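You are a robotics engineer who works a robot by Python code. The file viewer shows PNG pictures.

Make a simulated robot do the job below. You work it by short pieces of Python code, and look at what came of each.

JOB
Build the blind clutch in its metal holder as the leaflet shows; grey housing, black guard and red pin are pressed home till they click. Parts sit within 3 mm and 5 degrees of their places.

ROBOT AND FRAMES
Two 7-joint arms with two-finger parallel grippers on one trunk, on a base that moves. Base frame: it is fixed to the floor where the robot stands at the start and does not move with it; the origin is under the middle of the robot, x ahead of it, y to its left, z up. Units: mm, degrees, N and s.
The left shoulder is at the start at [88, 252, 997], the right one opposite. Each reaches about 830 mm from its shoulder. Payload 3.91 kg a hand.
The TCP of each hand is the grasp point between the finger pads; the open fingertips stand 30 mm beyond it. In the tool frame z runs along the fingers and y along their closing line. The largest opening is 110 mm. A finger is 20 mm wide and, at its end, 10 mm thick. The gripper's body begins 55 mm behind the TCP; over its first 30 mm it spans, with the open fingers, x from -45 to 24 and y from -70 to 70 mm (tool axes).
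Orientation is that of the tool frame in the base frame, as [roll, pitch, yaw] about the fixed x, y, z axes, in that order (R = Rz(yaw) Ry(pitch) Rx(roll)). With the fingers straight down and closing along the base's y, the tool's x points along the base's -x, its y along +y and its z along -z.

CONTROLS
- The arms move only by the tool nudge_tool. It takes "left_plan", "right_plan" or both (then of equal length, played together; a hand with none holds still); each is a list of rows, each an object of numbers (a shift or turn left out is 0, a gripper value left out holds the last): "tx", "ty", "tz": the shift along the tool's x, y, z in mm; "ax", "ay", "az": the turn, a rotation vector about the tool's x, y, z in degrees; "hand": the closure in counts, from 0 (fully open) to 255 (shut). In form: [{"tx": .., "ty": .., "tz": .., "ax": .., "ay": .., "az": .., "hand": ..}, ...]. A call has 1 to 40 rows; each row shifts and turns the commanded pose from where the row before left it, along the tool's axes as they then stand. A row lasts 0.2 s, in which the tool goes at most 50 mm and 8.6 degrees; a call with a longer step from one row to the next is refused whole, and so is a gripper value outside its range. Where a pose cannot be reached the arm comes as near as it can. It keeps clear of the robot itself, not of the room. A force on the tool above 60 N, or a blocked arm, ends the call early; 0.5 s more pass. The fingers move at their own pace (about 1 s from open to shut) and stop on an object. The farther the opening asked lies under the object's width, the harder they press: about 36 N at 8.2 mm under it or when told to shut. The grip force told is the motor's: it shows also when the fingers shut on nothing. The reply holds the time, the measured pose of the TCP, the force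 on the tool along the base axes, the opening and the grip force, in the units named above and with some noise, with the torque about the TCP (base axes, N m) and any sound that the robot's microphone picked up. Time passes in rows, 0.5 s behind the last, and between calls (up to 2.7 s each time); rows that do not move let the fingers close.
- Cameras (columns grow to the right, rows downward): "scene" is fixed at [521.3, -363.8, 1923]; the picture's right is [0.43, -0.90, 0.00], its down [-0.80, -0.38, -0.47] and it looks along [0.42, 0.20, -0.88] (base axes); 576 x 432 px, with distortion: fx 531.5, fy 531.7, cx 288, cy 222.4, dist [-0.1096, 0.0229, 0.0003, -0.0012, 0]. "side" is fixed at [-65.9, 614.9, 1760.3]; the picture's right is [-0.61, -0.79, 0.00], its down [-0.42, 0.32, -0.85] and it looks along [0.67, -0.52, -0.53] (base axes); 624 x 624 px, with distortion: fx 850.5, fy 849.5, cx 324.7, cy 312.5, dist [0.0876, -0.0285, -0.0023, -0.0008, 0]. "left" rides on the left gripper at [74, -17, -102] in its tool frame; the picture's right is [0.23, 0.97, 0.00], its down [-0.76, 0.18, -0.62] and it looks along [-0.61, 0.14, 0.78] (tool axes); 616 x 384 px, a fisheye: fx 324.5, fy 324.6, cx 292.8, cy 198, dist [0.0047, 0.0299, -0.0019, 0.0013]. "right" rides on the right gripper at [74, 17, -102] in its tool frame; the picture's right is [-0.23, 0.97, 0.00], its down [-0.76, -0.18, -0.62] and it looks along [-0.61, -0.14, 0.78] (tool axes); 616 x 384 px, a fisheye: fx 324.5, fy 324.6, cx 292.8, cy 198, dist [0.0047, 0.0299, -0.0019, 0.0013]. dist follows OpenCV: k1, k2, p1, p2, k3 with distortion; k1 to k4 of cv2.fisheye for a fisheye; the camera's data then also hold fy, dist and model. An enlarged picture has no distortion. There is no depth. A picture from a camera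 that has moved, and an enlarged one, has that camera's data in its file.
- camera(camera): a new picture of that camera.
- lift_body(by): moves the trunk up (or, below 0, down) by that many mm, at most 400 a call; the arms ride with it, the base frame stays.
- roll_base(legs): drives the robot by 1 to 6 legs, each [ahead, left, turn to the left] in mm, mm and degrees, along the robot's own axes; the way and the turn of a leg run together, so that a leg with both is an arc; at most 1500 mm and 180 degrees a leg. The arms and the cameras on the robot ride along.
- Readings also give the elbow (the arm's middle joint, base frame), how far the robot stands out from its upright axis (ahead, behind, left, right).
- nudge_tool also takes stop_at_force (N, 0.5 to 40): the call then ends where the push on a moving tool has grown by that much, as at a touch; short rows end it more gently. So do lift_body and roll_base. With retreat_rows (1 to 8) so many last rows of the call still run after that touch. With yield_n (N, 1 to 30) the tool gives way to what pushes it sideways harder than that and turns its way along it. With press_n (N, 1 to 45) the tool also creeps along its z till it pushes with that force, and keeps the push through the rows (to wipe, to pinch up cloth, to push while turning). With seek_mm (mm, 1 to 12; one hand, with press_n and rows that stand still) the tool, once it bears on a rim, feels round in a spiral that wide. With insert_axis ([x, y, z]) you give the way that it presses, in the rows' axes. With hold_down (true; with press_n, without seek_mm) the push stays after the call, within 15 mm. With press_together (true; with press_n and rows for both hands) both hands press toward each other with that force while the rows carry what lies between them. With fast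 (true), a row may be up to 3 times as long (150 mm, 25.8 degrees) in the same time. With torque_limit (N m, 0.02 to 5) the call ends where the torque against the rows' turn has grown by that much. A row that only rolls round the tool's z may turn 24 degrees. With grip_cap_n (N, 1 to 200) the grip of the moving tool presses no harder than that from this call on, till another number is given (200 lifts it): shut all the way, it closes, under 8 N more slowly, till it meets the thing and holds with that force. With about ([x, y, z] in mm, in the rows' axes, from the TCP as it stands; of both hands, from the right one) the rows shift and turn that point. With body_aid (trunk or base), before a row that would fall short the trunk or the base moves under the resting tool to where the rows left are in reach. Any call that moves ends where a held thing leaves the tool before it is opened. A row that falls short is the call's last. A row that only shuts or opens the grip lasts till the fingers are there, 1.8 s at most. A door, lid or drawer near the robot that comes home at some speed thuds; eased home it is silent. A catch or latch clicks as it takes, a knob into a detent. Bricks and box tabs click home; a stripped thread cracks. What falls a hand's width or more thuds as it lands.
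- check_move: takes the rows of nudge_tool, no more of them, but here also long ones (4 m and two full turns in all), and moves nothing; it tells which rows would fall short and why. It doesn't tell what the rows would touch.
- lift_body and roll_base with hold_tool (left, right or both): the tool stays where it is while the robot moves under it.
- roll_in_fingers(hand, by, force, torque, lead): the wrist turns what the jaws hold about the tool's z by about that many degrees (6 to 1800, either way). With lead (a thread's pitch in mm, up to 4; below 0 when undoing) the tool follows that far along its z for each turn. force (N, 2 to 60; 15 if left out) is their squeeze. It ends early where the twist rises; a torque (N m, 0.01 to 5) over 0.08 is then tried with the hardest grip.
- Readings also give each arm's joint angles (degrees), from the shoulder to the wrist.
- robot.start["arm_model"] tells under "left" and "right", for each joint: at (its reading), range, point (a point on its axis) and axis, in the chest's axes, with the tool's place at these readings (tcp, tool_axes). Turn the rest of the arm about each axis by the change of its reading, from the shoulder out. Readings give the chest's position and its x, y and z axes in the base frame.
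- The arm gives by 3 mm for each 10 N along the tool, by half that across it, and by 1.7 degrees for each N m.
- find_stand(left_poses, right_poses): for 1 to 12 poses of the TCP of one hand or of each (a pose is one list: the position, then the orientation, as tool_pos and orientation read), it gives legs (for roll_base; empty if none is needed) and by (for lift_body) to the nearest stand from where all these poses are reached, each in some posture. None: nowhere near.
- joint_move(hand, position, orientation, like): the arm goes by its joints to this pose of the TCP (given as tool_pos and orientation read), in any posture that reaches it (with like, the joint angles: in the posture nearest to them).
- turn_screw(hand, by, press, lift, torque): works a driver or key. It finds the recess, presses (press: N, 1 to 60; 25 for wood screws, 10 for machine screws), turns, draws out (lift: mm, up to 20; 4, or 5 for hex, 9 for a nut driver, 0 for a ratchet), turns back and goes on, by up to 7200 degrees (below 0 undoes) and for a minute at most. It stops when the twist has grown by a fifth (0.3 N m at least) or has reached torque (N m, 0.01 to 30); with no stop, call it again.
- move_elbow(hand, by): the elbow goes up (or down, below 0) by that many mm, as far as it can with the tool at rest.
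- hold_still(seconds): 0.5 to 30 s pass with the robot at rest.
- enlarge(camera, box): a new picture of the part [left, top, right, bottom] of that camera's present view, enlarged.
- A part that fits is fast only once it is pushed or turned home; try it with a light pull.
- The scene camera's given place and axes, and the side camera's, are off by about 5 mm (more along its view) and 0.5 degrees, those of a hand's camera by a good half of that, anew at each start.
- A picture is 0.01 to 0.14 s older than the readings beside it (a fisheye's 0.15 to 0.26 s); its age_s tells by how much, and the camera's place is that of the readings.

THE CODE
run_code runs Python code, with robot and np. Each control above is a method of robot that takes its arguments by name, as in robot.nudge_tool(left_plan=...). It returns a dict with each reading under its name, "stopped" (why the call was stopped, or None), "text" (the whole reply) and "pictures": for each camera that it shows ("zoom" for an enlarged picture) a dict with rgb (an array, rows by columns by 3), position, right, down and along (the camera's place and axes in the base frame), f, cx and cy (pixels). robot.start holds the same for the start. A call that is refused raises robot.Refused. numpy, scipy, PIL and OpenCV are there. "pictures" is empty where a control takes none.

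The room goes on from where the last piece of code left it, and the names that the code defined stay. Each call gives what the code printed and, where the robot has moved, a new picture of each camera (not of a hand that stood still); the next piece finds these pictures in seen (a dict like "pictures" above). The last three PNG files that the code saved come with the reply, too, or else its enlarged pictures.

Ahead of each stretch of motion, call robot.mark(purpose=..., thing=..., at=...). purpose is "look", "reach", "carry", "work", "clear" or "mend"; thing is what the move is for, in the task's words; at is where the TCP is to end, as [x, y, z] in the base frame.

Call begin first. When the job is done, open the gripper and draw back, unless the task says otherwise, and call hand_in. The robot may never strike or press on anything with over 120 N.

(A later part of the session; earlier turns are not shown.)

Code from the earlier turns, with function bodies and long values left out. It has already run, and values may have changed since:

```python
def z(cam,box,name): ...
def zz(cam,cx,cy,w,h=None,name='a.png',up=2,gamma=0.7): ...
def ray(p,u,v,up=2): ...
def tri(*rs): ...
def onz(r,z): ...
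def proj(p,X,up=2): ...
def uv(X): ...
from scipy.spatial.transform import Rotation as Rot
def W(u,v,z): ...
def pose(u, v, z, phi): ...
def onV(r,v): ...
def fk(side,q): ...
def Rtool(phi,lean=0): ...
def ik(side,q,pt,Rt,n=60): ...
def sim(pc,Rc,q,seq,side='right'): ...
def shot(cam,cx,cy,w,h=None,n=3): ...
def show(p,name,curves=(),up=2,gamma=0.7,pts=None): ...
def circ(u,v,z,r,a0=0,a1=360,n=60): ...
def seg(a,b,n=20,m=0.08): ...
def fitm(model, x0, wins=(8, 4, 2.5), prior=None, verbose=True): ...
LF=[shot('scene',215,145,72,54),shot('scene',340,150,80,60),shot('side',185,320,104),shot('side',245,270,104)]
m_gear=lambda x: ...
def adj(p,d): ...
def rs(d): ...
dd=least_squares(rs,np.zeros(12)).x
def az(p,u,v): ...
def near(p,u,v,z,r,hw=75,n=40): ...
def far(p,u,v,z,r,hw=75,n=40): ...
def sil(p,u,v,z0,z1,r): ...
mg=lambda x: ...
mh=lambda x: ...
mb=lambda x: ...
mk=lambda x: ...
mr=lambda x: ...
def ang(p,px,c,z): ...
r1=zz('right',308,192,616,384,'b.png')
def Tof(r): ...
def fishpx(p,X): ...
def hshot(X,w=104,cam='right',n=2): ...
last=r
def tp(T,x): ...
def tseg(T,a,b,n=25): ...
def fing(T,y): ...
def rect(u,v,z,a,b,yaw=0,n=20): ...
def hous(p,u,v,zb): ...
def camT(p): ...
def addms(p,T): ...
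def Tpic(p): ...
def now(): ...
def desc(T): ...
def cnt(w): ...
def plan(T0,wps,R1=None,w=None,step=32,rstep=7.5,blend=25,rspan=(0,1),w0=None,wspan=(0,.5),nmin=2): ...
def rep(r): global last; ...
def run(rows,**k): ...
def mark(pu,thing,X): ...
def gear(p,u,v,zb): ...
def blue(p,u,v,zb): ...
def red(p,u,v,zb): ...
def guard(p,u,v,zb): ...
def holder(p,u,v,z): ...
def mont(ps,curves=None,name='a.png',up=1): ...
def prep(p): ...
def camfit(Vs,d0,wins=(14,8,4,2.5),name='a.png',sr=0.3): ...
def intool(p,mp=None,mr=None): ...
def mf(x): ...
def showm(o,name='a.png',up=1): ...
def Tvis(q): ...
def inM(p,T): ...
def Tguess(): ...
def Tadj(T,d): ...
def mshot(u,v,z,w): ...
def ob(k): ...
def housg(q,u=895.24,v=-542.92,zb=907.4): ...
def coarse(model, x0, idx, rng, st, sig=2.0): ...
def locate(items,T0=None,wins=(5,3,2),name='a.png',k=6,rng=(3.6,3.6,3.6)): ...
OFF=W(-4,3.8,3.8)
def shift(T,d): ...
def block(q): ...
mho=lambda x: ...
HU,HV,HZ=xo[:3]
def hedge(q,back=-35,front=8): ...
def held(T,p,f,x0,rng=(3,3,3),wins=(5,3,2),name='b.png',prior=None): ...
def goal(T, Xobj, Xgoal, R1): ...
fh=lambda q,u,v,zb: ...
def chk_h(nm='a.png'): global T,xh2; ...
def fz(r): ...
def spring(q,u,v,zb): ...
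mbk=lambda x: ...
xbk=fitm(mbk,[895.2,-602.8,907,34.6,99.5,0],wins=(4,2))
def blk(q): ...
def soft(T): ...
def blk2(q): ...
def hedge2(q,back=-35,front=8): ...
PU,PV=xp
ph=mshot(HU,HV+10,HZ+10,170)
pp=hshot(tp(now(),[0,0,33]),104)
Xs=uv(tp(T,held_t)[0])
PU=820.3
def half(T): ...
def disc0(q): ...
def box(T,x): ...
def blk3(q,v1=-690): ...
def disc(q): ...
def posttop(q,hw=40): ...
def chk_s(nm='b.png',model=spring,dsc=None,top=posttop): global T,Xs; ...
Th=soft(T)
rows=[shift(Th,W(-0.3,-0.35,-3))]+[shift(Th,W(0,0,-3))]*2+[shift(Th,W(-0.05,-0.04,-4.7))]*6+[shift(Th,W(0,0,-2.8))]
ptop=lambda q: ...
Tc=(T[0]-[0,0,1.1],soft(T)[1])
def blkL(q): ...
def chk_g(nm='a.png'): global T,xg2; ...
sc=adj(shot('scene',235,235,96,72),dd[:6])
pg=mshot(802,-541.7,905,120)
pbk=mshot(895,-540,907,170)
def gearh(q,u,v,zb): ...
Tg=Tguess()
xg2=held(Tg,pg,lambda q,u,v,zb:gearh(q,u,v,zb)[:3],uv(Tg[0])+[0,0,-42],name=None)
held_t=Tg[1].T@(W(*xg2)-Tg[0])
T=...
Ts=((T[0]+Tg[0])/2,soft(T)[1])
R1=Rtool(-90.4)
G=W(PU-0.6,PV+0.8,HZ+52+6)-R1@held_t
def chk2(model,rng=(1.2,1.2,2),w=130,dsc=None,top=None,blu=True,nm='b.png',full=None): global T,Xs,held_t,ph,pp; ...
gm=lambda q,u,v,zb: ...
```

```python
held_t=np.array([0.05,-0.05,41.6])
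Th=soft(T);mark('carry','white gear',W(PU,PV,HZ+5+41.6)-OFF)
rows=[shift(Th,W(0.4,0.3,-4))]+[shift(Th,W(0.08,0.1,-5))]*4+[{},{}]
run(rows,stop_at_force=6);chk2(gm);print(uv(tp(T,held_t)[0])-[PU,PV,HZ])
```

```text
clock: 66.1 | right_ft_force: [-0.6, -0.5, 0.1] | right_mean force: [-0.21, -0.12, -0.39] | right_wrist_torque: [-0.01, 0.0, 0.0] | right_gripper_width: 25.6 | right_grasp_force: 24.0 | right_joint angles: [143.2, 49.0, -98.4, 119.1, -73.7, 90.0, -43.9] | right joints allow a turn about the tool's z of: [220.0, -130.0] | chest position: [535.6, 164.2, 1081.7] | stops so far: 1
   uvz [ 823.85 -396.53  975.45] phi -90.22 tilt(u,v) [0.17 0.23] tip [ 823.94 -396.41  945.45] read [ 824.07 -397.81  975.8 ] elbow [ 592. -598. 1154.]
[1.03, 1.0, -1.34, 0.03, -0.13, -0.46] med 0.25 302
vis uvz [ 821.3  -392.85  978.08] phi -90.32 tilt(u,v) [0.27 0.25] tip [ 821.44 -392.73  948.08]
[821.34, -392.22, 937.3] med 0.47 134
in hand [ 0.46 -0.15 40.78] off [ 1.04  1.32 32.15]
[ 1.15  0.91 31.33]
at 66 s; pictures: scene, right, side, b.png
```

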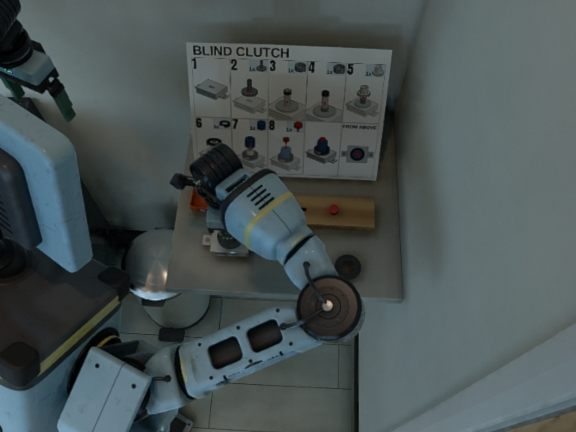

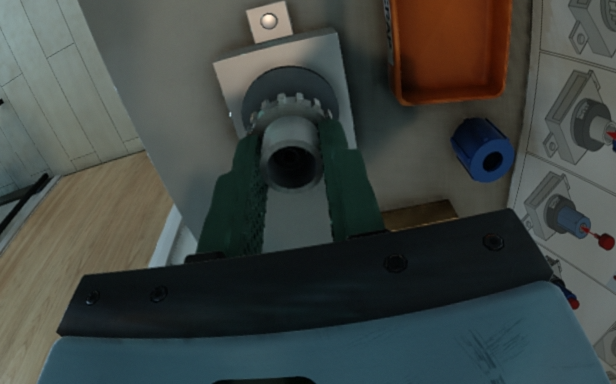

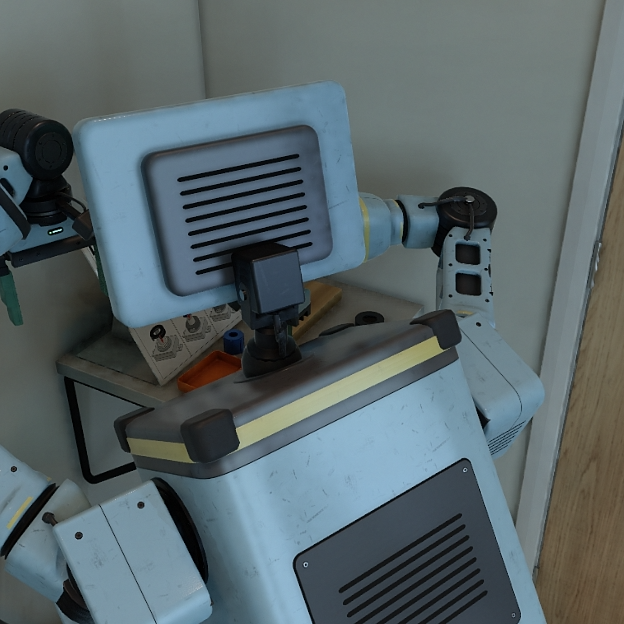

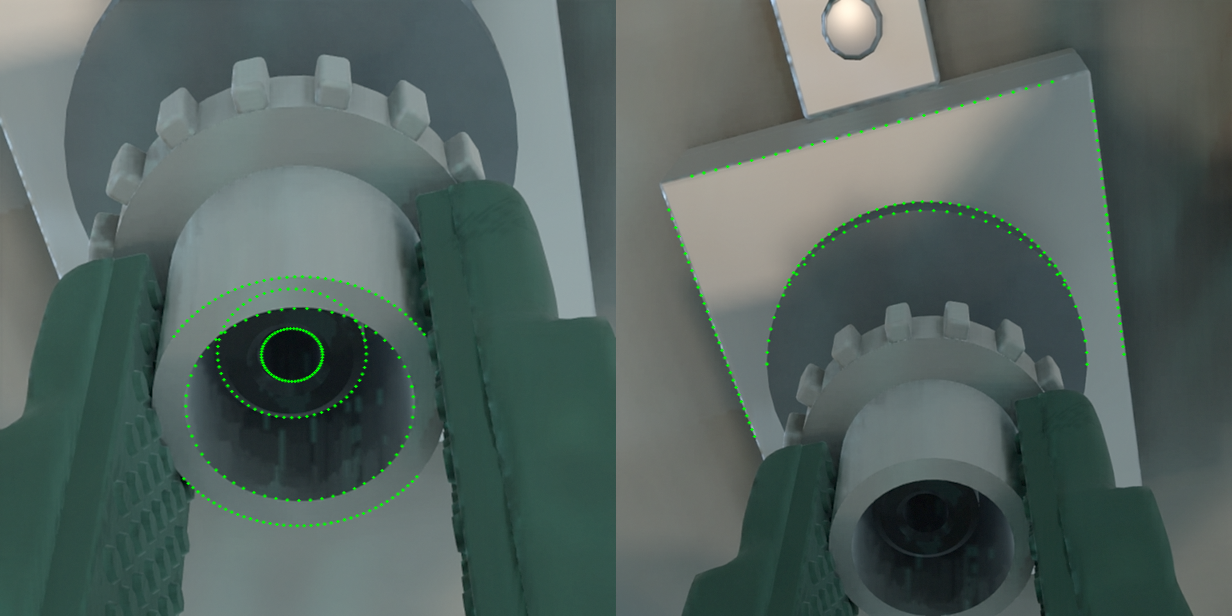

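```python
Th=soft(T)
rows=[shift(Th,W(-1.1,-1.05,-1))]+[shift(Th,W(0,0,-2.5))]*2+[shift(Th,W(-0.05,0,-4.1))]*5+[{},{}]
run(rows,stop_at_force=6);chk2(gm);print(uv(tp(T,held_t)[0])-[PU,PV,HZ])
```

```text
clock: 68.4 | right_ft_force: [0.0, 0.4, -0.7] | right_mean force: [-0.03, 0.23, -0.08] | right_wrist_torque: [0.02, 0.01, 0.03] | right_gripper_width: 25.6 | right_grasp_force: 23.4 | right_joint angles: [141.6, 49.8, -101.1, 120.6, -76.7, 87.1, -43.6] | right joints allow a turn about the tool's z of: [220.0, -130.0] | chest position: [535.6, 164.2, 1081.8] | stops so far: 1
   uvz [ 822.22 -398.45  949.52] phi -90.27 tilt(u,v) [0.15 0.18] tip [ 822.3  -398.36  919.52] read [ 822.1  -397.85  949.3 ] elbow [ 592. -598. 1148.]
[1.07, 0.1, -1.24, 0.05, -0.04, -0.46] med 0.26 295
vis uvz [ 819.19 -394.68  951.97] phi -90.34 tilt(u,v) [0.18 0.22] tip [ 819.28 -394.56  921.97]
[819.2, -394.07, 911.14] med 0.5 101
in hand [ 0.45 -0.12 40.84] off [-1.1  -0.53  5.98]
[-1.03 -0.93  5.22]
at 68 s; pictures: scene, right, side, b.png
```

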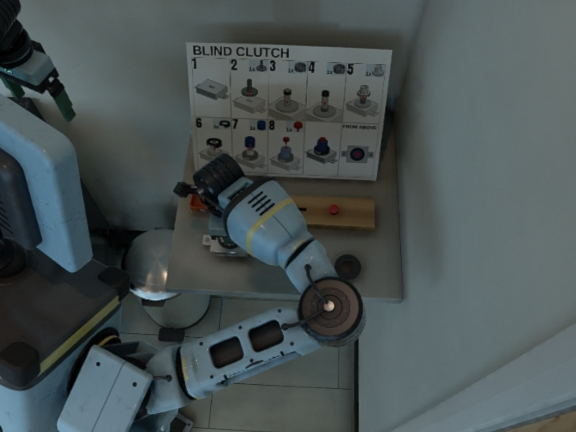

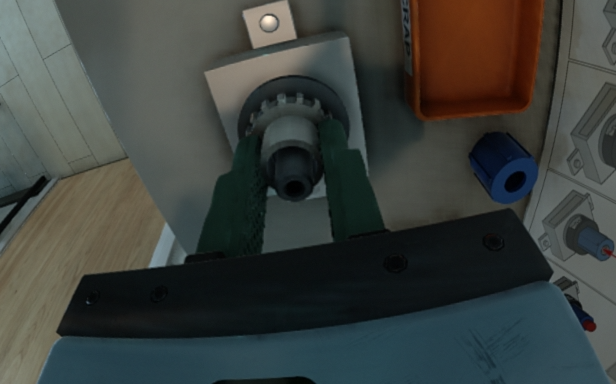

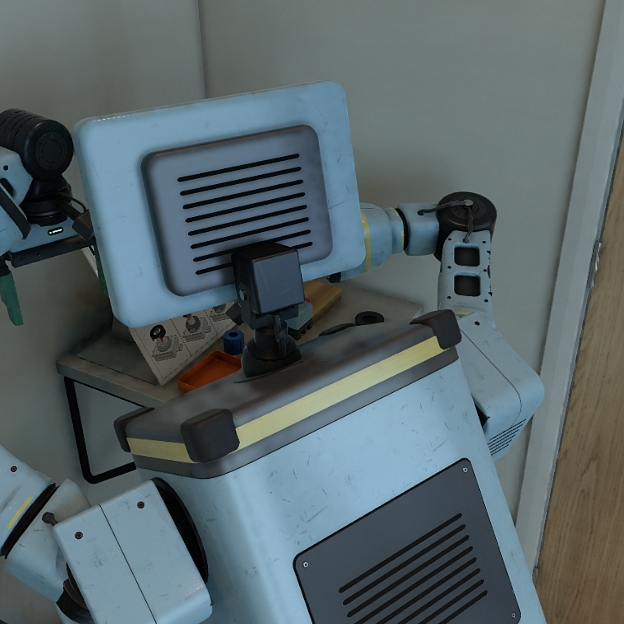

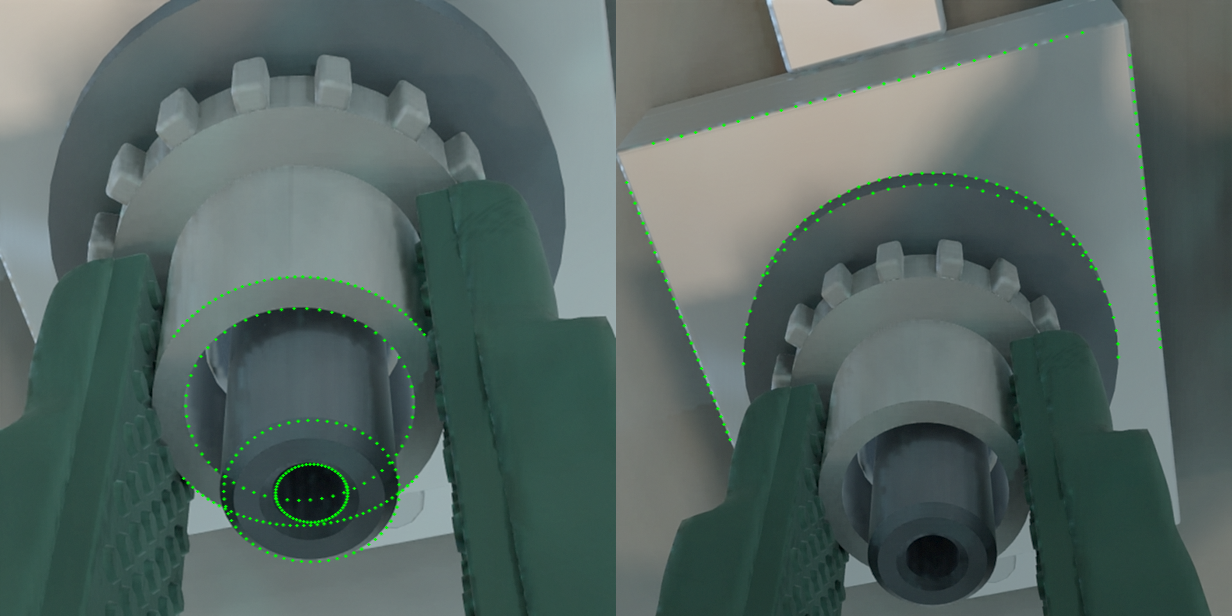

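```python
run([shift(soft(T),W(0.8,0.7,-0.5)),{},{}]);chk2(gm);print(uv(tp(T,held_t)[0])-[PU,PV,HZ])
sim(np.array(last['chest position']),np.array(last['chest axes']).T,last['right_joint angles'],[('a',(800,-520,1000,-100)),('b',(774,-649,960,-110)),('guard',(774,-649,912,-110))])
print('door frame',uv(onz(ray(r1,340,326),0)),uv(onz(ray(r1,356,347),0)),uv(onz(ray(r1,410,415),0)))
```

```text
clock: 69.1 | right_ft_force: [0.5, 0.2, -0.1] | right_mean force: [0.18, -0.15, 0.11] | right_wrist_torque: [0.01, -0.02, 0.01] | right_gripper_width: 25.6 | right_grasp_force: 24.1 | right_joint angles: [141.4, 49.5, -101.1, 120.6, -76.9, 86.9, -43.4] | right joints allow a turn about the tool's z of: [220.0, -130.0] | chest position: [535.6, 164.2, 1081.8] | stops so far: 1
   uvz [ 822.36 -397.42  948.59] phi -90.31 tilt(u,v) [0.18 0.12] tip [ 822.45 -397.36  918.59] read [ 823.53 -397.8   946.3 ] elbow [ 592. -600. 1146.]
[1.06, 0.74, -0.3, 0.05, -0.02, -0.43] med 0.25 297
vis uvz [ 820.21 -393.54  950.95] phi -90.33 tilt(u,v) [0.18 0.2 ] tip [ 820.3  -393.44  920.95]
[820.24, -392.88, 910.23] med 0.55 104
in hand [ 0.52 -0.1  40.72] off [-0.06  0.66  5.07]
[-0.01  0.19  4.19]
a [ 147.   63. -101.  111.  -75.   97.  -55.] 0.0 [ 512.07 -620.8  1142.78]
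b [ 144.   72. -104.   97.  -82.   96.  -68.] 0.0 [ 468.14 -627.97 1113.99]
guard [ 139.   73. -107.   98.  -85.   90.  -68.] 0.0 [ 465.93 -629.29 1101.54]
door frame [ 408.01 -760.13    0.  ] [ 457.67 -764.13    0.  ] [ 642.31 -773.76    0.  ]
at 69 s; pictures: scene, side, b.png
```

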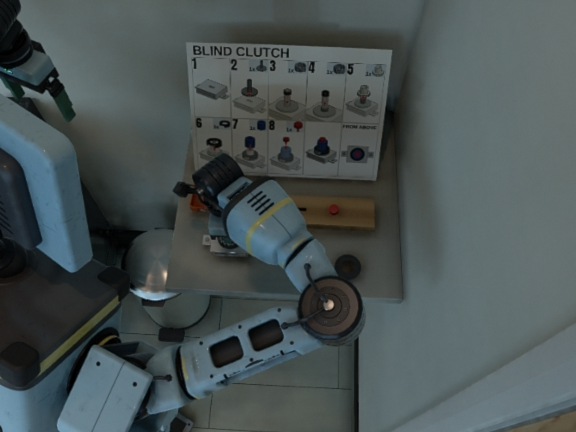

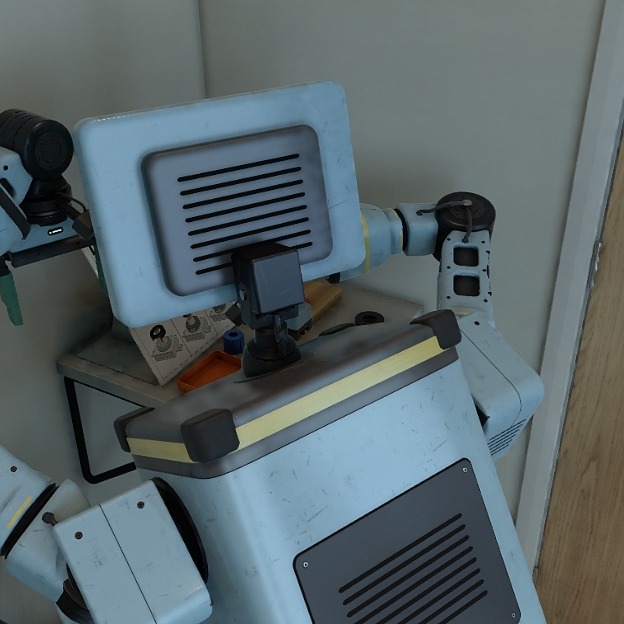

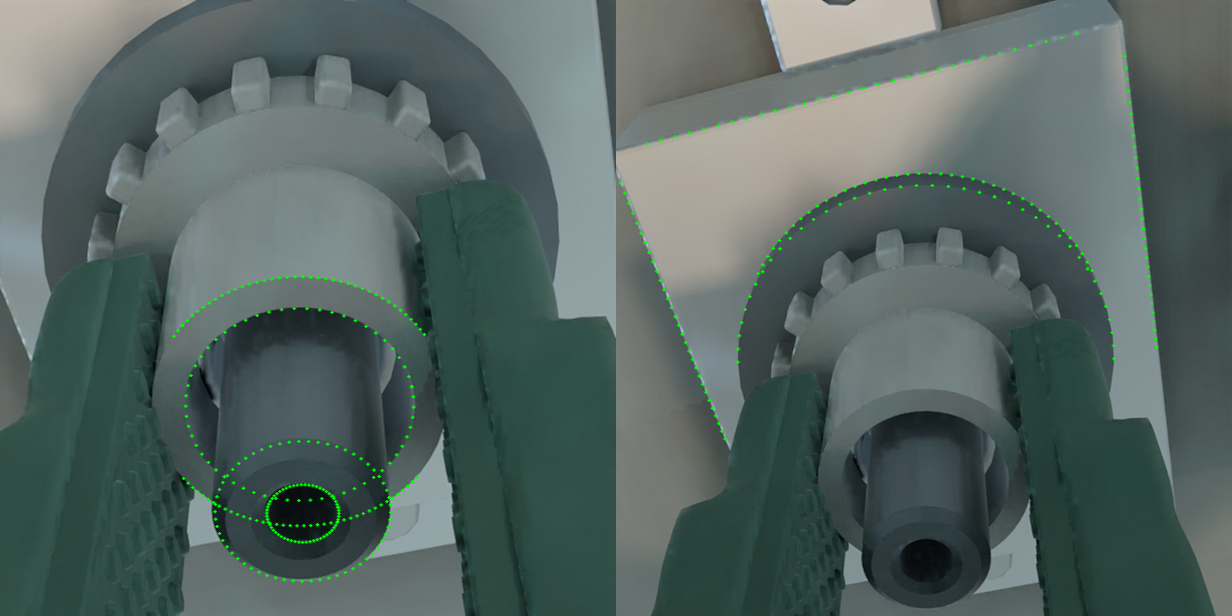

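```python
Tc=soft(T)
mark('clear','white gear',Tc[0]+[0,0,55]-OFF)
run([{'hand':cnt(44)}])
G=W(770.2,-644.9,932)
mark('reach','black guard',G-OFF)
run(plan(Tc,[Tc[0]+[0,0,58],G+W(0,0,50),G],Rtool(-112),w=74,blend=24,rspan=(.12,.9))+[{},{}]);
def blkF(q):
    a,b,zb=xbk[3],xbk[4],xbk[2];u,v=xbk[:2]
    return [seg((u-a,v+b,zb),(u+a,v+b,zb),25),seg((u+a,v+b,zb),(u+a,-640,zb),35),seg((u-a+.2,v+b,zb),(u-a+.2,-660,zb),35)]
pk=mshot(770.2,-644.9,893,150);pbk=mshot(895,-580,907,240)
T=locate([(pk,ob('guard')),(pbk,blkF)])
sc=adj(shot('scene',235,235,96,72),dd[:6])
xg3=fitm(lambda x:[(sc,c) for c in [near(sc,x[0],x[1],x[2]+30.7,13.5,120),near(sc,x[0],x[1],x[2]+30.7,10.43,110)]],[PU,PV,HZ+5],wins=(4,2),prior=lambda x:np.repeat((x[2]-HZ-5)*3,20))
show(sc,'b.png',up=2);
```

```text
clock: 69.7 | right_ft_force: [-0.2, 1.0, -0.2] | right_mean force: [0.21, 0.12, 0.2] | right_wrist_torque: [-0.03, -0.04, 0.01] | right_gripper_width: 43.7 | right_grasp_force: 0.1 | right_joint angles: [141.5, 49.4, -101.2, 120.7, -77.1, 87.0, -42.8] | right joints allow a turn about the tool's z of: [220.0, -130.0] | chest position: [535.6, 164.2, 1081.8] | stops so far: 1
   uvz [ 822.1  -397.72  947.63] phi -90.74 tilt(u,v) [ 0.24 -0.08] tip [ 822.23 -397.76  917.63] read [ 823.53 -397.8   946.4 ] elbow [ 592. -601. 1146.]
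clock: 73.4 | right_ft_force: [0.5, -0.2, -0.2] | right_mean force: [0.04, -0.09, -0.38] | right_wrist_torque: [-0.02, 0.0, -0.01] | right_gripper_width: 73.6 | right_grasp_force: 0.2 | right_joint angles: [143.2, 72.6, -107.5, 98.0, -83.3, 92.3, -66.2] | right joints allow a turn about the tool's z of: [230.0, -100.0] | chest position: [536.6, 164.5, 1079.2] | stops so far: 1
   uvz [ 771.34 -650.58  931.5 ] phi -112.41 tilt(u,v) [-0.22 -0.03] tip [ 771.22 -650.6   901.5 ] read [ 770.53 -650.37  931.8 ] elbow [ 467. -629. 1106.]
[0.29, 2.1, -1.19, 0.08, 0.06, -0.44] med 0.13 149
vis uvz [ 768.03 -644.86  934.26] phi -112.45 tilt(u,v) [-0.34  0.12] tip [ 767.85 -644.79  904.26]
[820.52, -393.02, 910.15] med 0.01 97
at 73 s; pictures: scene, right, side, a.png, b.png
```

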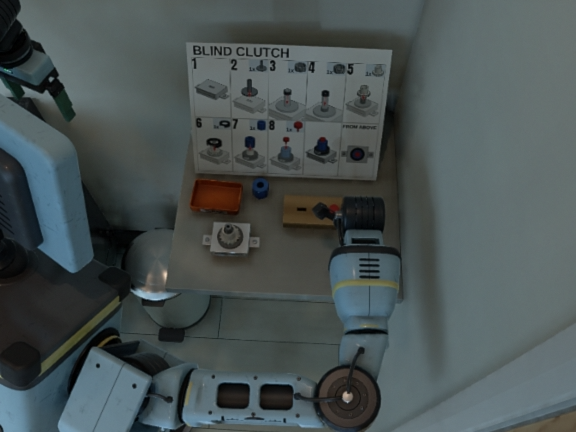

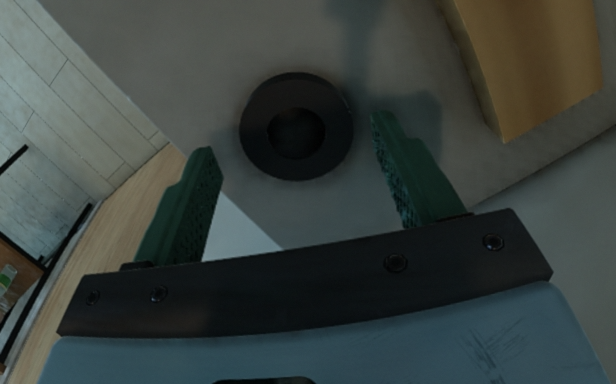

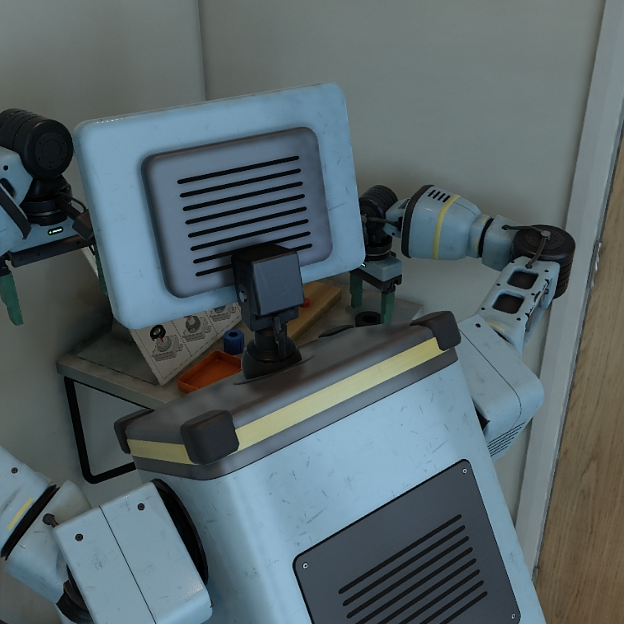

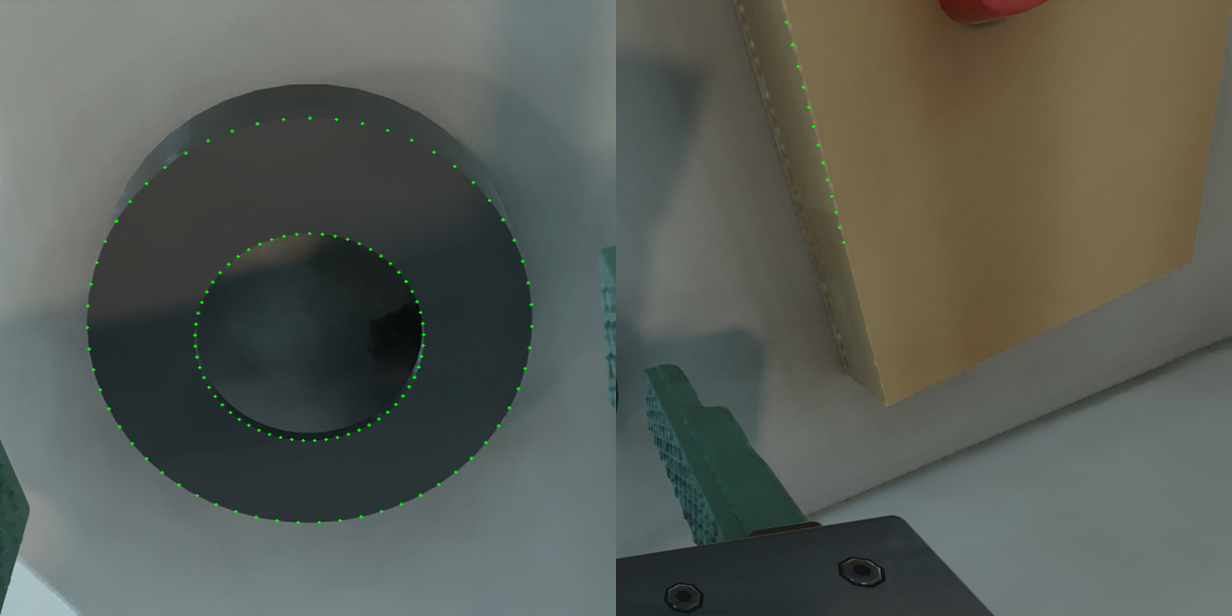

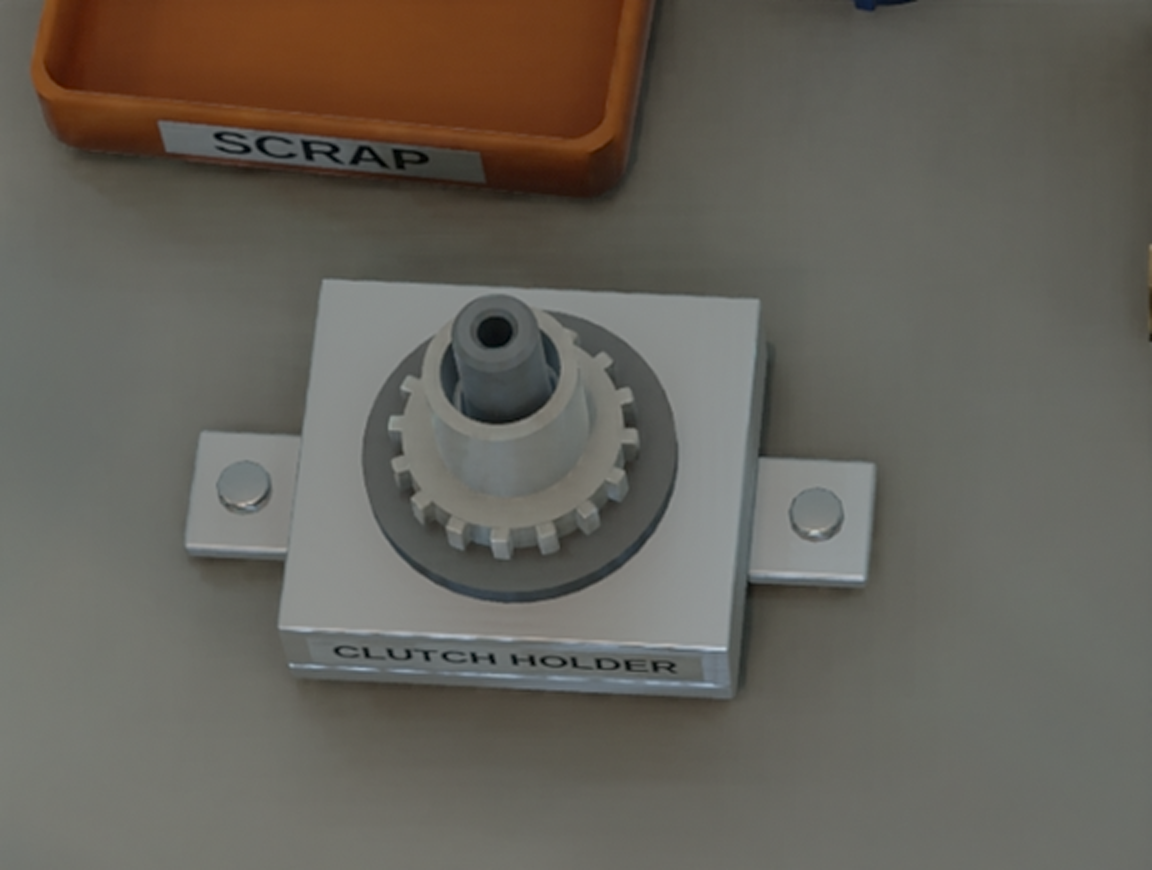

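```python
Ts=soft(T)
G=Ts[0]+W(2.1,-0.1,-18.7);mark('reach','black guard',G-OFF)
run(plan(Ts,[G],None,step=8)+[{'hand':255},{},{}],grip_cap_n=200);
def blkR(q):
    a,b,zb=xbk[3],xbk[4],xbk[2];u,v=xbk[:2]
    return [seg((u-a,v-b,zb),(u+a,v-b,zb),35),seg((u+a,v-b,zb),(u+a,-640,zb),30),seg((u-a+.2,v-b,zb),(u-a+.2,-620,zb),35)]
pk=mshot(770.2,-644.9,893,160);pbk=mshot(895,-660,907,220)
T=locate([(pbk,blkR)],name='a.png',rng=(3,3,2))
km=lambda q,u,v,zb:[circ(u,v,zb+12.3,14.44),near(q,u,v,zb+12.3,27.95,60),far(q,u,v,zb+12.3,27.95,60),near(q,u,v,zb,27.95,55)]
xk2=held(T,pk,km,uv(T[0])+[0,0,-32]);held_t=T[1].T@(W(*xk2)-T[0]);print(held_t)
```

```text
clock: 75.4 | right_ft_force: [-0.2, -0.6, 0.2] | right_mean force: [0.01, -0.17, -0.42] | right_wrist_torque: [0.01, 0.02, 0.01] | right_gripper_width: 53.8 | right_grasp_force: 35.7 | right_joint angles: [140.8, 72.6, -107.9, 98.6, -84.4, 89.7, -65.7] | right joints allow a turn about the tool's z of: [230.0, -100.0] | chest position: [536.6, 164.5, 1079.2] | stops so far: 1
   uvz [ 771.53 -647.25  912.37] phi -112.41 tilt(u,v) [-0.17 -0.03] tip [ 771.43 -647.27  882.37] read [ 773.01 -648.38  912.1 ] elbow [ 466. -627. 1103.]
[1.44, 1.05, -0.15, 0.07, 0.14, -0.37] med 0.11 116
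vis uvz [ 770.   -643.61  915.89] phi -112.38 tilt(u,v) [-0.34  0.12] tip [ 769.82 -643.55  885.89]
[769.31, -644.78, 883.69] med 0.25 170
[-1.33  0.01 32.2 ]
at 75 s; pictures: scene, right, side, a.png, b.png
```

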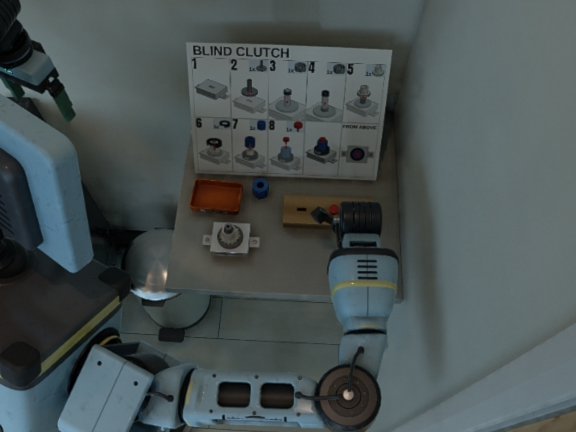

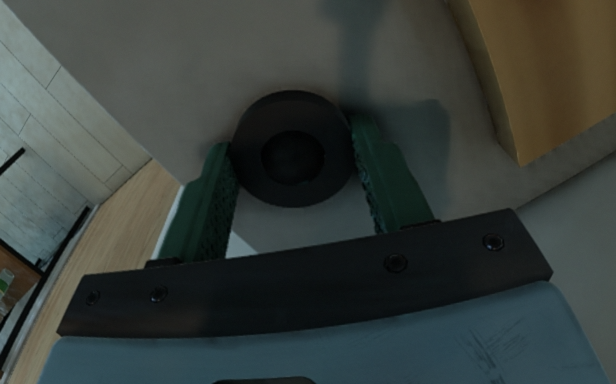

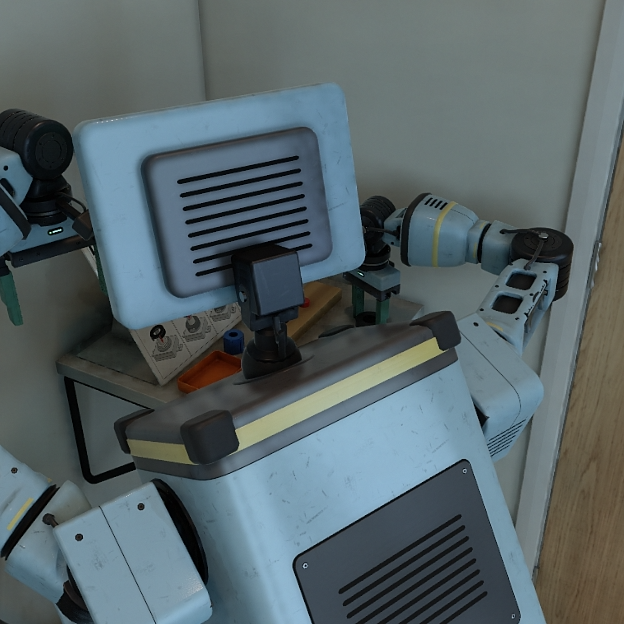

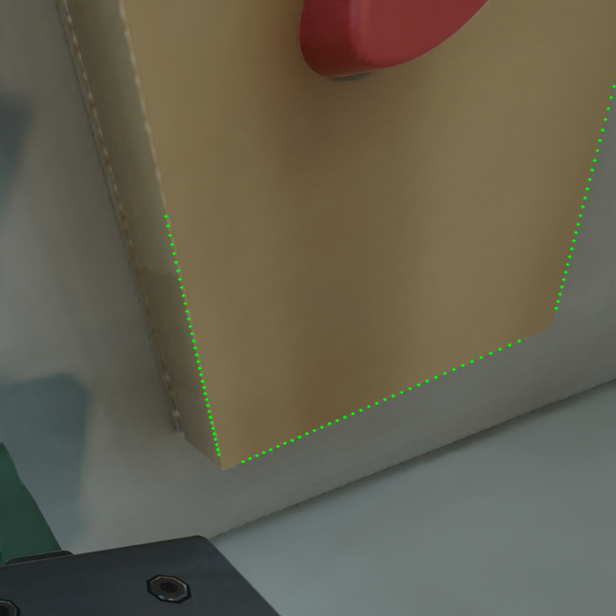

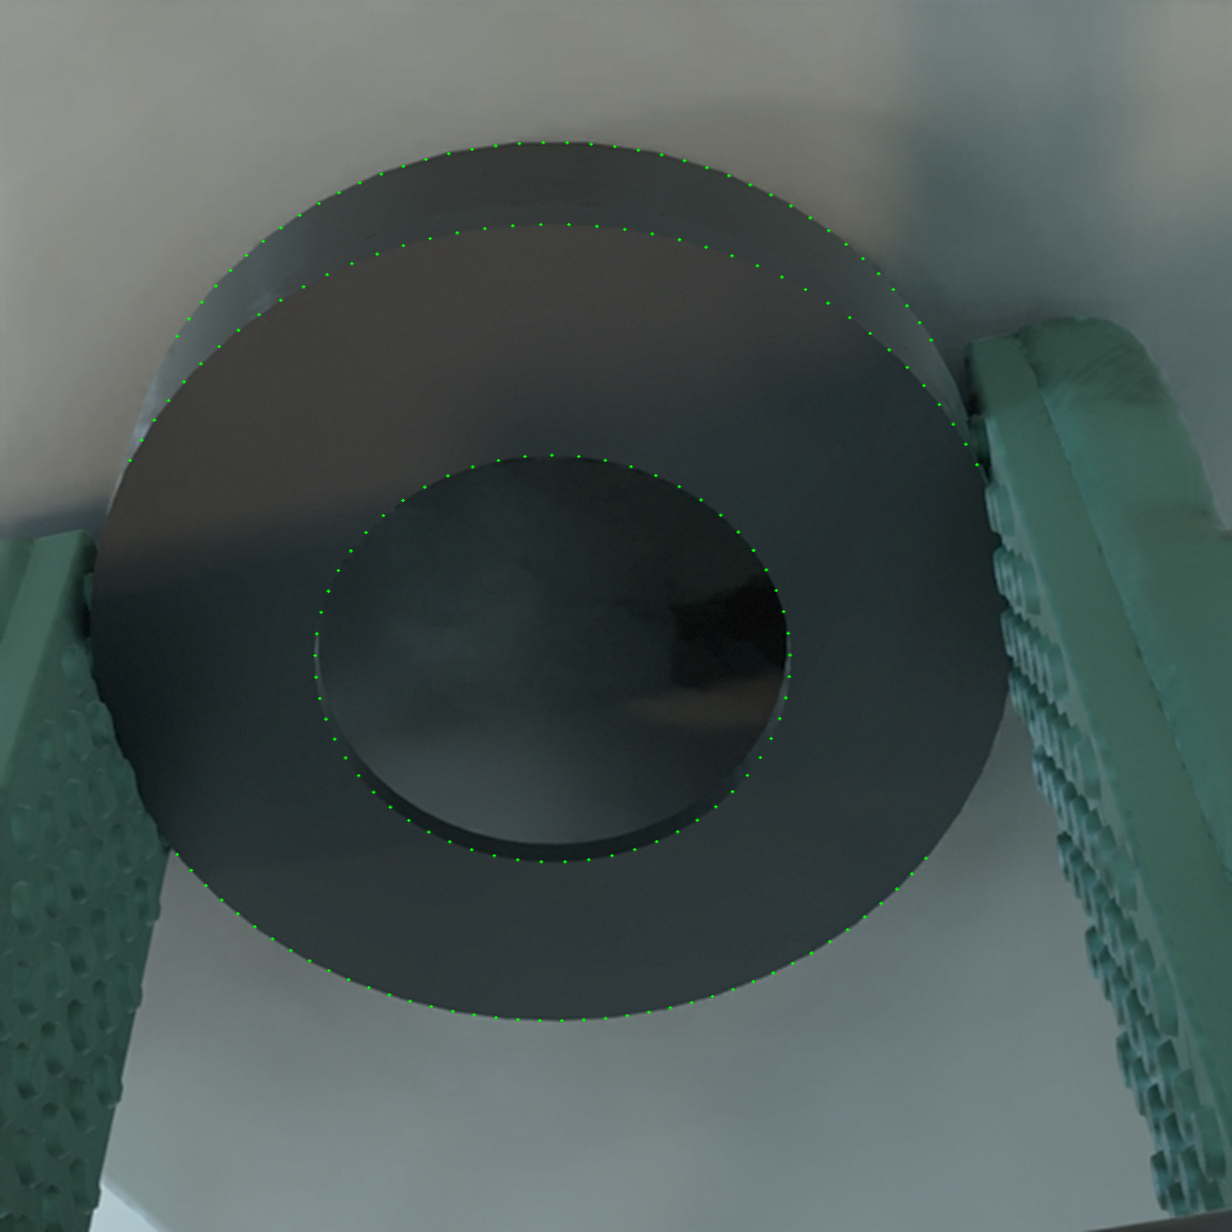

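```python
GU,GV=820.45,-393.15
Ts=soft(T);R1=Rot.from_euler('z',-27.8,degrees=True).as_matrix()@half(T)[1]
G=W(GU-0.3,GV,HZ+33)-R1@held_t
mark('carry','black guard',G-OFF)
run(plan(Ts,[Ts[0]+[0,0,60],G+W(-8,-40,42),G+[0,0,42],G],R1,step=26,blend=18,rspan=(.08,.85))+[{},{}]);
def hedge3(q):
    a,b=34.6,39.5
    return [seg((HU-a,HV+b,HZ-.1),(HU+a,HV+b,HZ-.1),30),seg((HU+a,HV+b,HZ-.1),(HU+a,HV-25,HZ-.1),30)]
def chk3(model,f,w=160,rng=(1.2,1.2,2),top=None):
    global T,Xs,pp,ph
    ph=mshot(HU+5,HV+5,HZ+5,220);pp=hshot(tp(now(),[0,0,26]),w)
    T=locate([(ph,f)]+([(pp,top)] if top else []),name=None,wins=(6,4,2))
    Xs=held(T,pp,model,uv(tp(T,held_t)[0]),rng=rng,name=None);print('in hand',T[1].T@(W(*Xs)-T[0]),'off',Xs-[PU,PV,HZ])
    q=inM(pp,T);q2=inM(ph,T);mont([q,q2],[model(q,*Xs)+[circ(PU,PV,HZ+50.8,3.02),circ(PU,PV,HZ+50.8,7.35),circ(GU,GV,HZ+35.7,13.5)],f(q2)],'b.png')
ptop2=lambda q:[circ(PU,PV,HZ+50.8,3.05),far(q,PU,PV,HZ+50.8,7.35,70)]
chk3(km,lambda q:hedge3(q)+[near(q,PU,PV,HZ+5,27.9,50),near(q,PU,PV,HZ,27.9,50)],top=ptop2)
```

```text
clock: 79.5 | right_ft_force: [0.7, 0.9, 0.1] | right_mean force: [0.13, 0.31, -0.32] | right_wrist_torque: [0.0, -0.04, 0.0] | right_gripper_width: 53.8 | right_grasp_force: 35.6 | right_joint angles: [144.2, 48.8, -101.1, 119.3, -74.3, 88.4, 5.8] | right joints allow a turn about the tool's z of: [170.0, -180.0] | chest position: [535.3, 164.3, 1082.8] | stops so far: 1
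   uvz [ 823.91 -399.08  965.84] phi -140.18 tilt(u,v) [-0.11 -0.36] tip [ 823.86 -399.27  935.84] read [ 826.   -398.64  967.5 ] elbow [ 592. -597. 1160.]
[0.58, 0.81, -1.32, 0.25, -0.11, 0.14] med 0.32 239
vis uvz [ 821.81 -394.54  969.15] phi -139.65 tilt(u,v) [ 0.06 -0.13] tip [ 821.84 -394.61  939.15]
[820.8, -395.41, 936.95] med 0.27 170
in hand [-1.31 -0.06 32.2 ] off [ 0.5  -1.88 31.8 ]
at 80 s; pictures: scene, right, side, b.png
```

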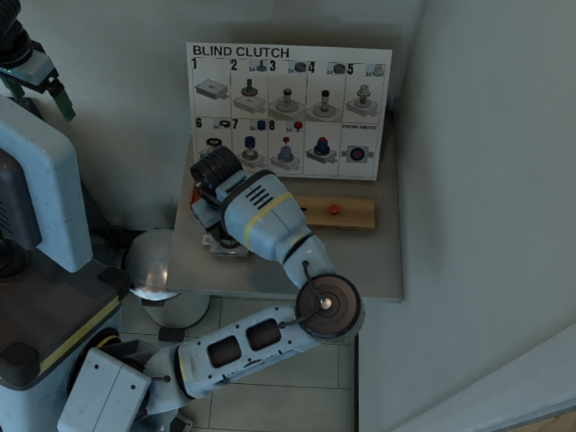

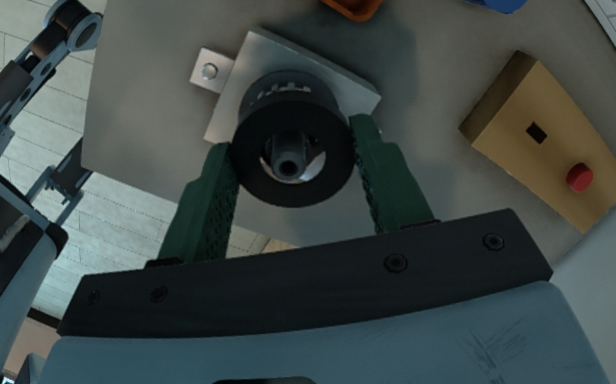

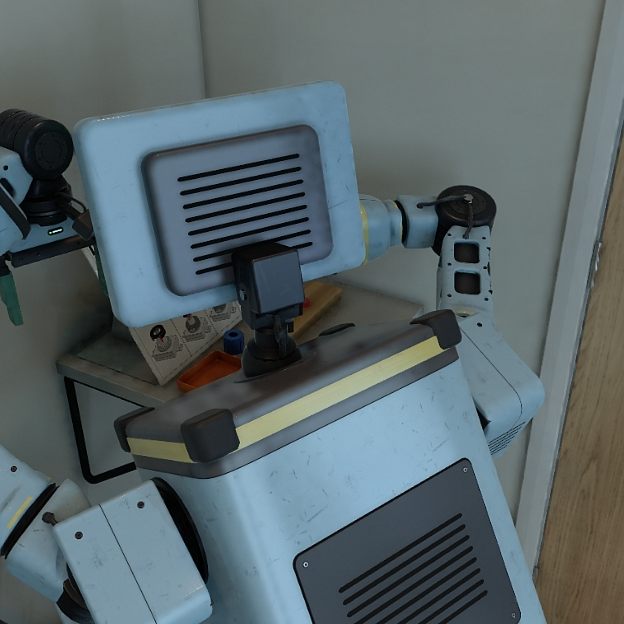

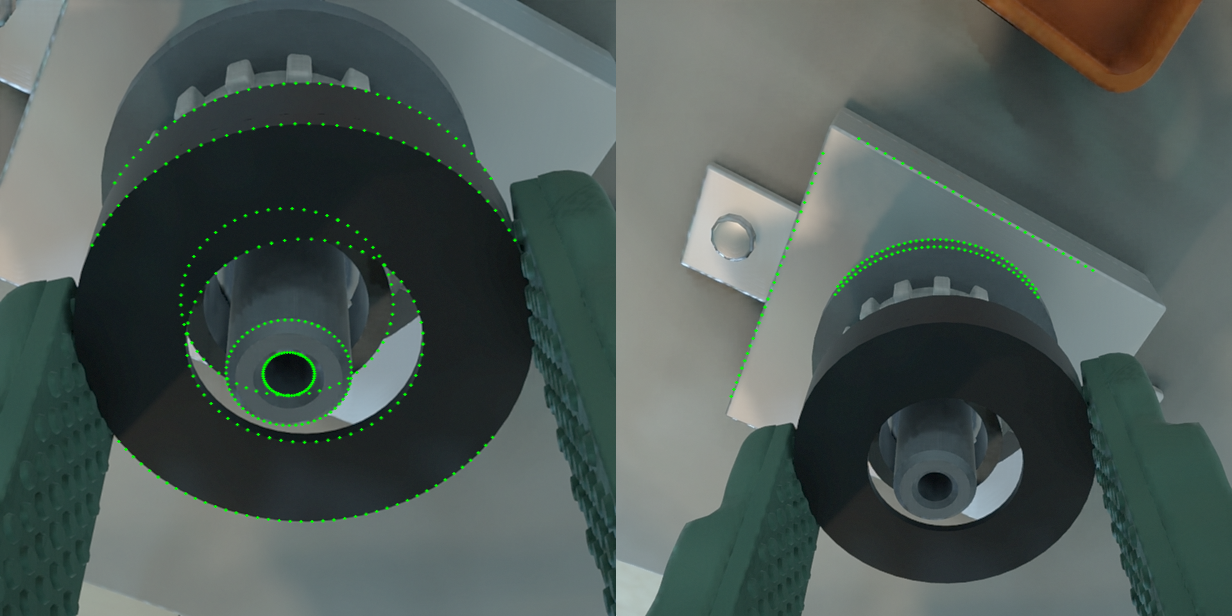

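```python
Th=soft(T);mark('carry','black guard',W(PU,PV,HZ+5+32.2)-OFF)
run([shift(Th,W(-0.3,1.0,-1.7)),dict(shift(Th,W(-0.3,1.0,-1.7)),az=0.3),{},{}]);
f3=lambda q:hedge3(q)+[near(q,PU,PV,HZ+5,27.9,50),near(q,PU,PV,HZ,27.9,50)]
chk3(km,f3,top=ptop2)
```

```text
clock: 80.4 | right_ft_force: [0.3, 0.0, -1.1] | right_mean force: [0.34, 0.08, -0.12] | right_wrist_torque: [0.03, -0.02, 0.01] | right_gripper_width: 53.8 | right_grasp_force: 36.0 | right_joint angles: [145.1, 48.3, -102.8, 119.7, -74.2, 87.1, 6.7] | right joints allow a turn about the tool's z of: [170.0, -180.0] | chest position: [535.7, 164.1, 1080.1] | stops so far: 1
   uvz [ 823.8  -395.34  962.25] phi -140.61 tilt(u,v) [-0.16 -0.44] tip [ 823.72 -395.57  932.25] read [ 824.66 -394.37  961.3 ] elbow [ 592. -597. 1162.]
[1.29, -0.12, -1.18, 0.38, -0.19, 0.13] med 0.28 244
vis uvz [ 821.37 -391.67  964.4 ] phi -140.12 tilt(u,v) [ 0.12 -0.04] tip [ 821.43 -391.7   934.4 ]
[820.36, -392.52, 932.12] med 0.49 165
in hand [-1.36 -0.06 32.27] off [ 0.06  1.01 26.97]
at 80 s; pictures: scene, right, side, b.png
```

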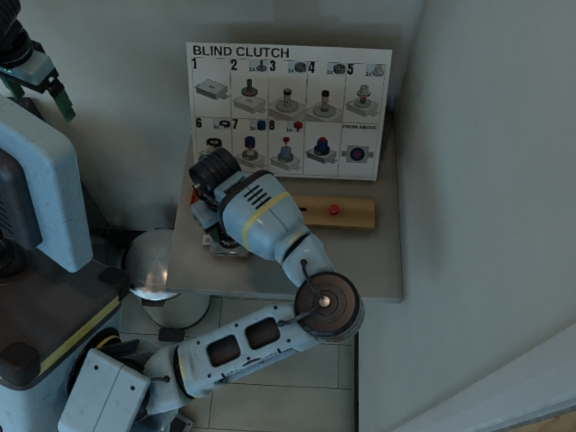

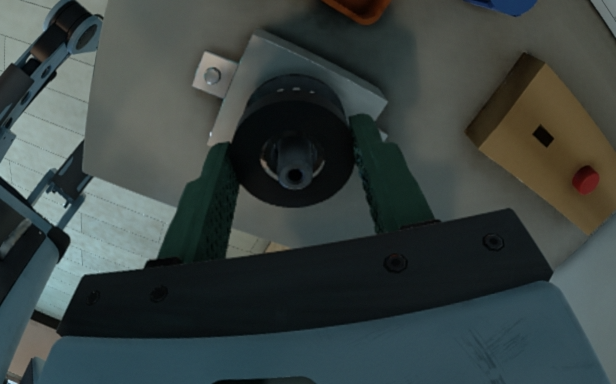

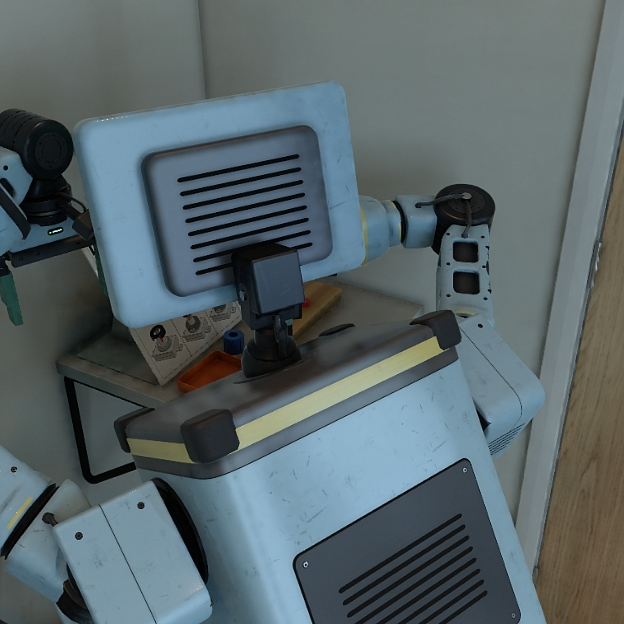

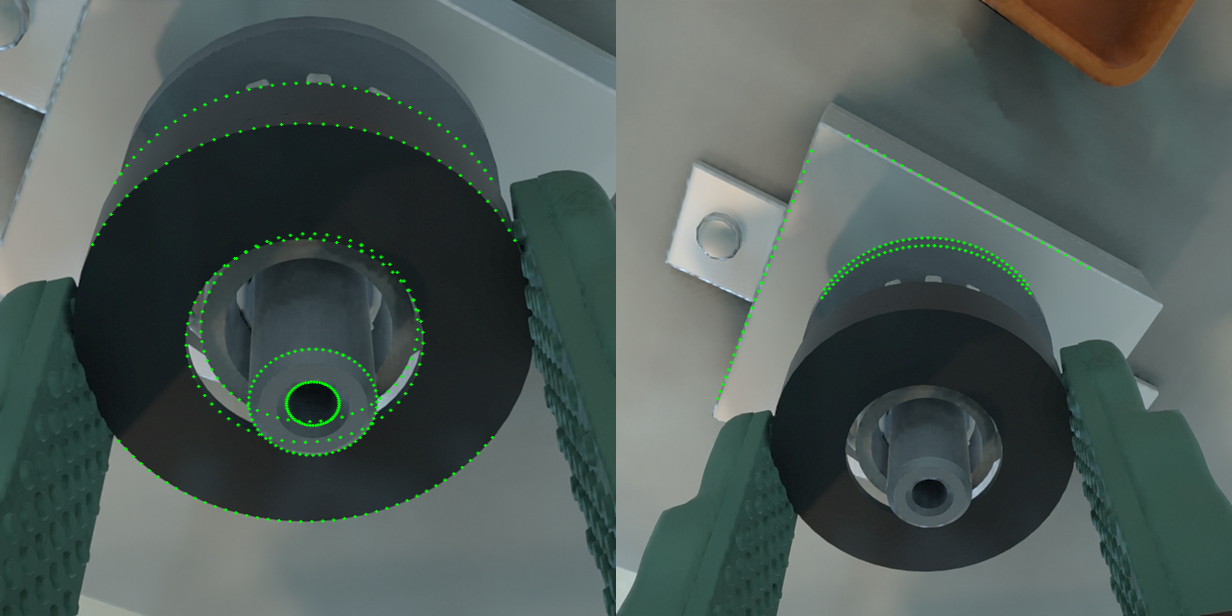

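```python
Th=soft(T)
rows=[shift(Th,W(0.05,-0.45,-1))]+[shift(Th,W(0,0,-2.5))]*2+[shift(Th,W(0,-0.05,-4.2))]*4+[{},{}]
run(rows,stop_at_force=6)
km2=lambda q,u,v,zb:km(q,u,v,zb)[1:]
chk3(km2,lambda q:hedge3(q)+[near(q,PU,PV,HZ,27.9,50)],top=ptop2,w=180)
```

```text
clock: 82.5 | right_ft_force: [-0.9, -0.8, 0.3] | right_mean force: [-0.85, -1.08, 1.01] | right_wrist_torque: [-0.04, 0.04, -0.02] | right_gripper_width: 53.8 | right_grasp_force: 35.8 | right_joint angles: [142.7, 48.5, -103.9, 120.4, -77.1, 85.3, 7.1] | right joints allow a turn about the tool's z of: [170.0, -180.0] | chest position: [535.7, 164.1, 1080.1] | stops so far: 1
   uvz [ 825.14 -397.22  939.9 ] phi -140.77 tilt(u,v) [-0.16 -0.35] tip [ 825.05 -397.41  909.9 ] read [ 825.08 -396.72  940.3 ] elbow [ 596. -600. 1151.]
[1.22, 1.18, -0.37, -0.17, -0.25, -0.38] med 0.4 205
vis uvz [ 822.7  -392.57  943.53] phi -140.77 tilt(u,v) [-0.07 -0.56] tip [ 822.66 -392.86  913.53]
[821.67, -393.51, 911.44] med 0.28 110
in hand [-1.16 -0.14 32.09] off [1.37 0.03 6.29]
at 82 s; pictures: scene, right, side, b.png
```

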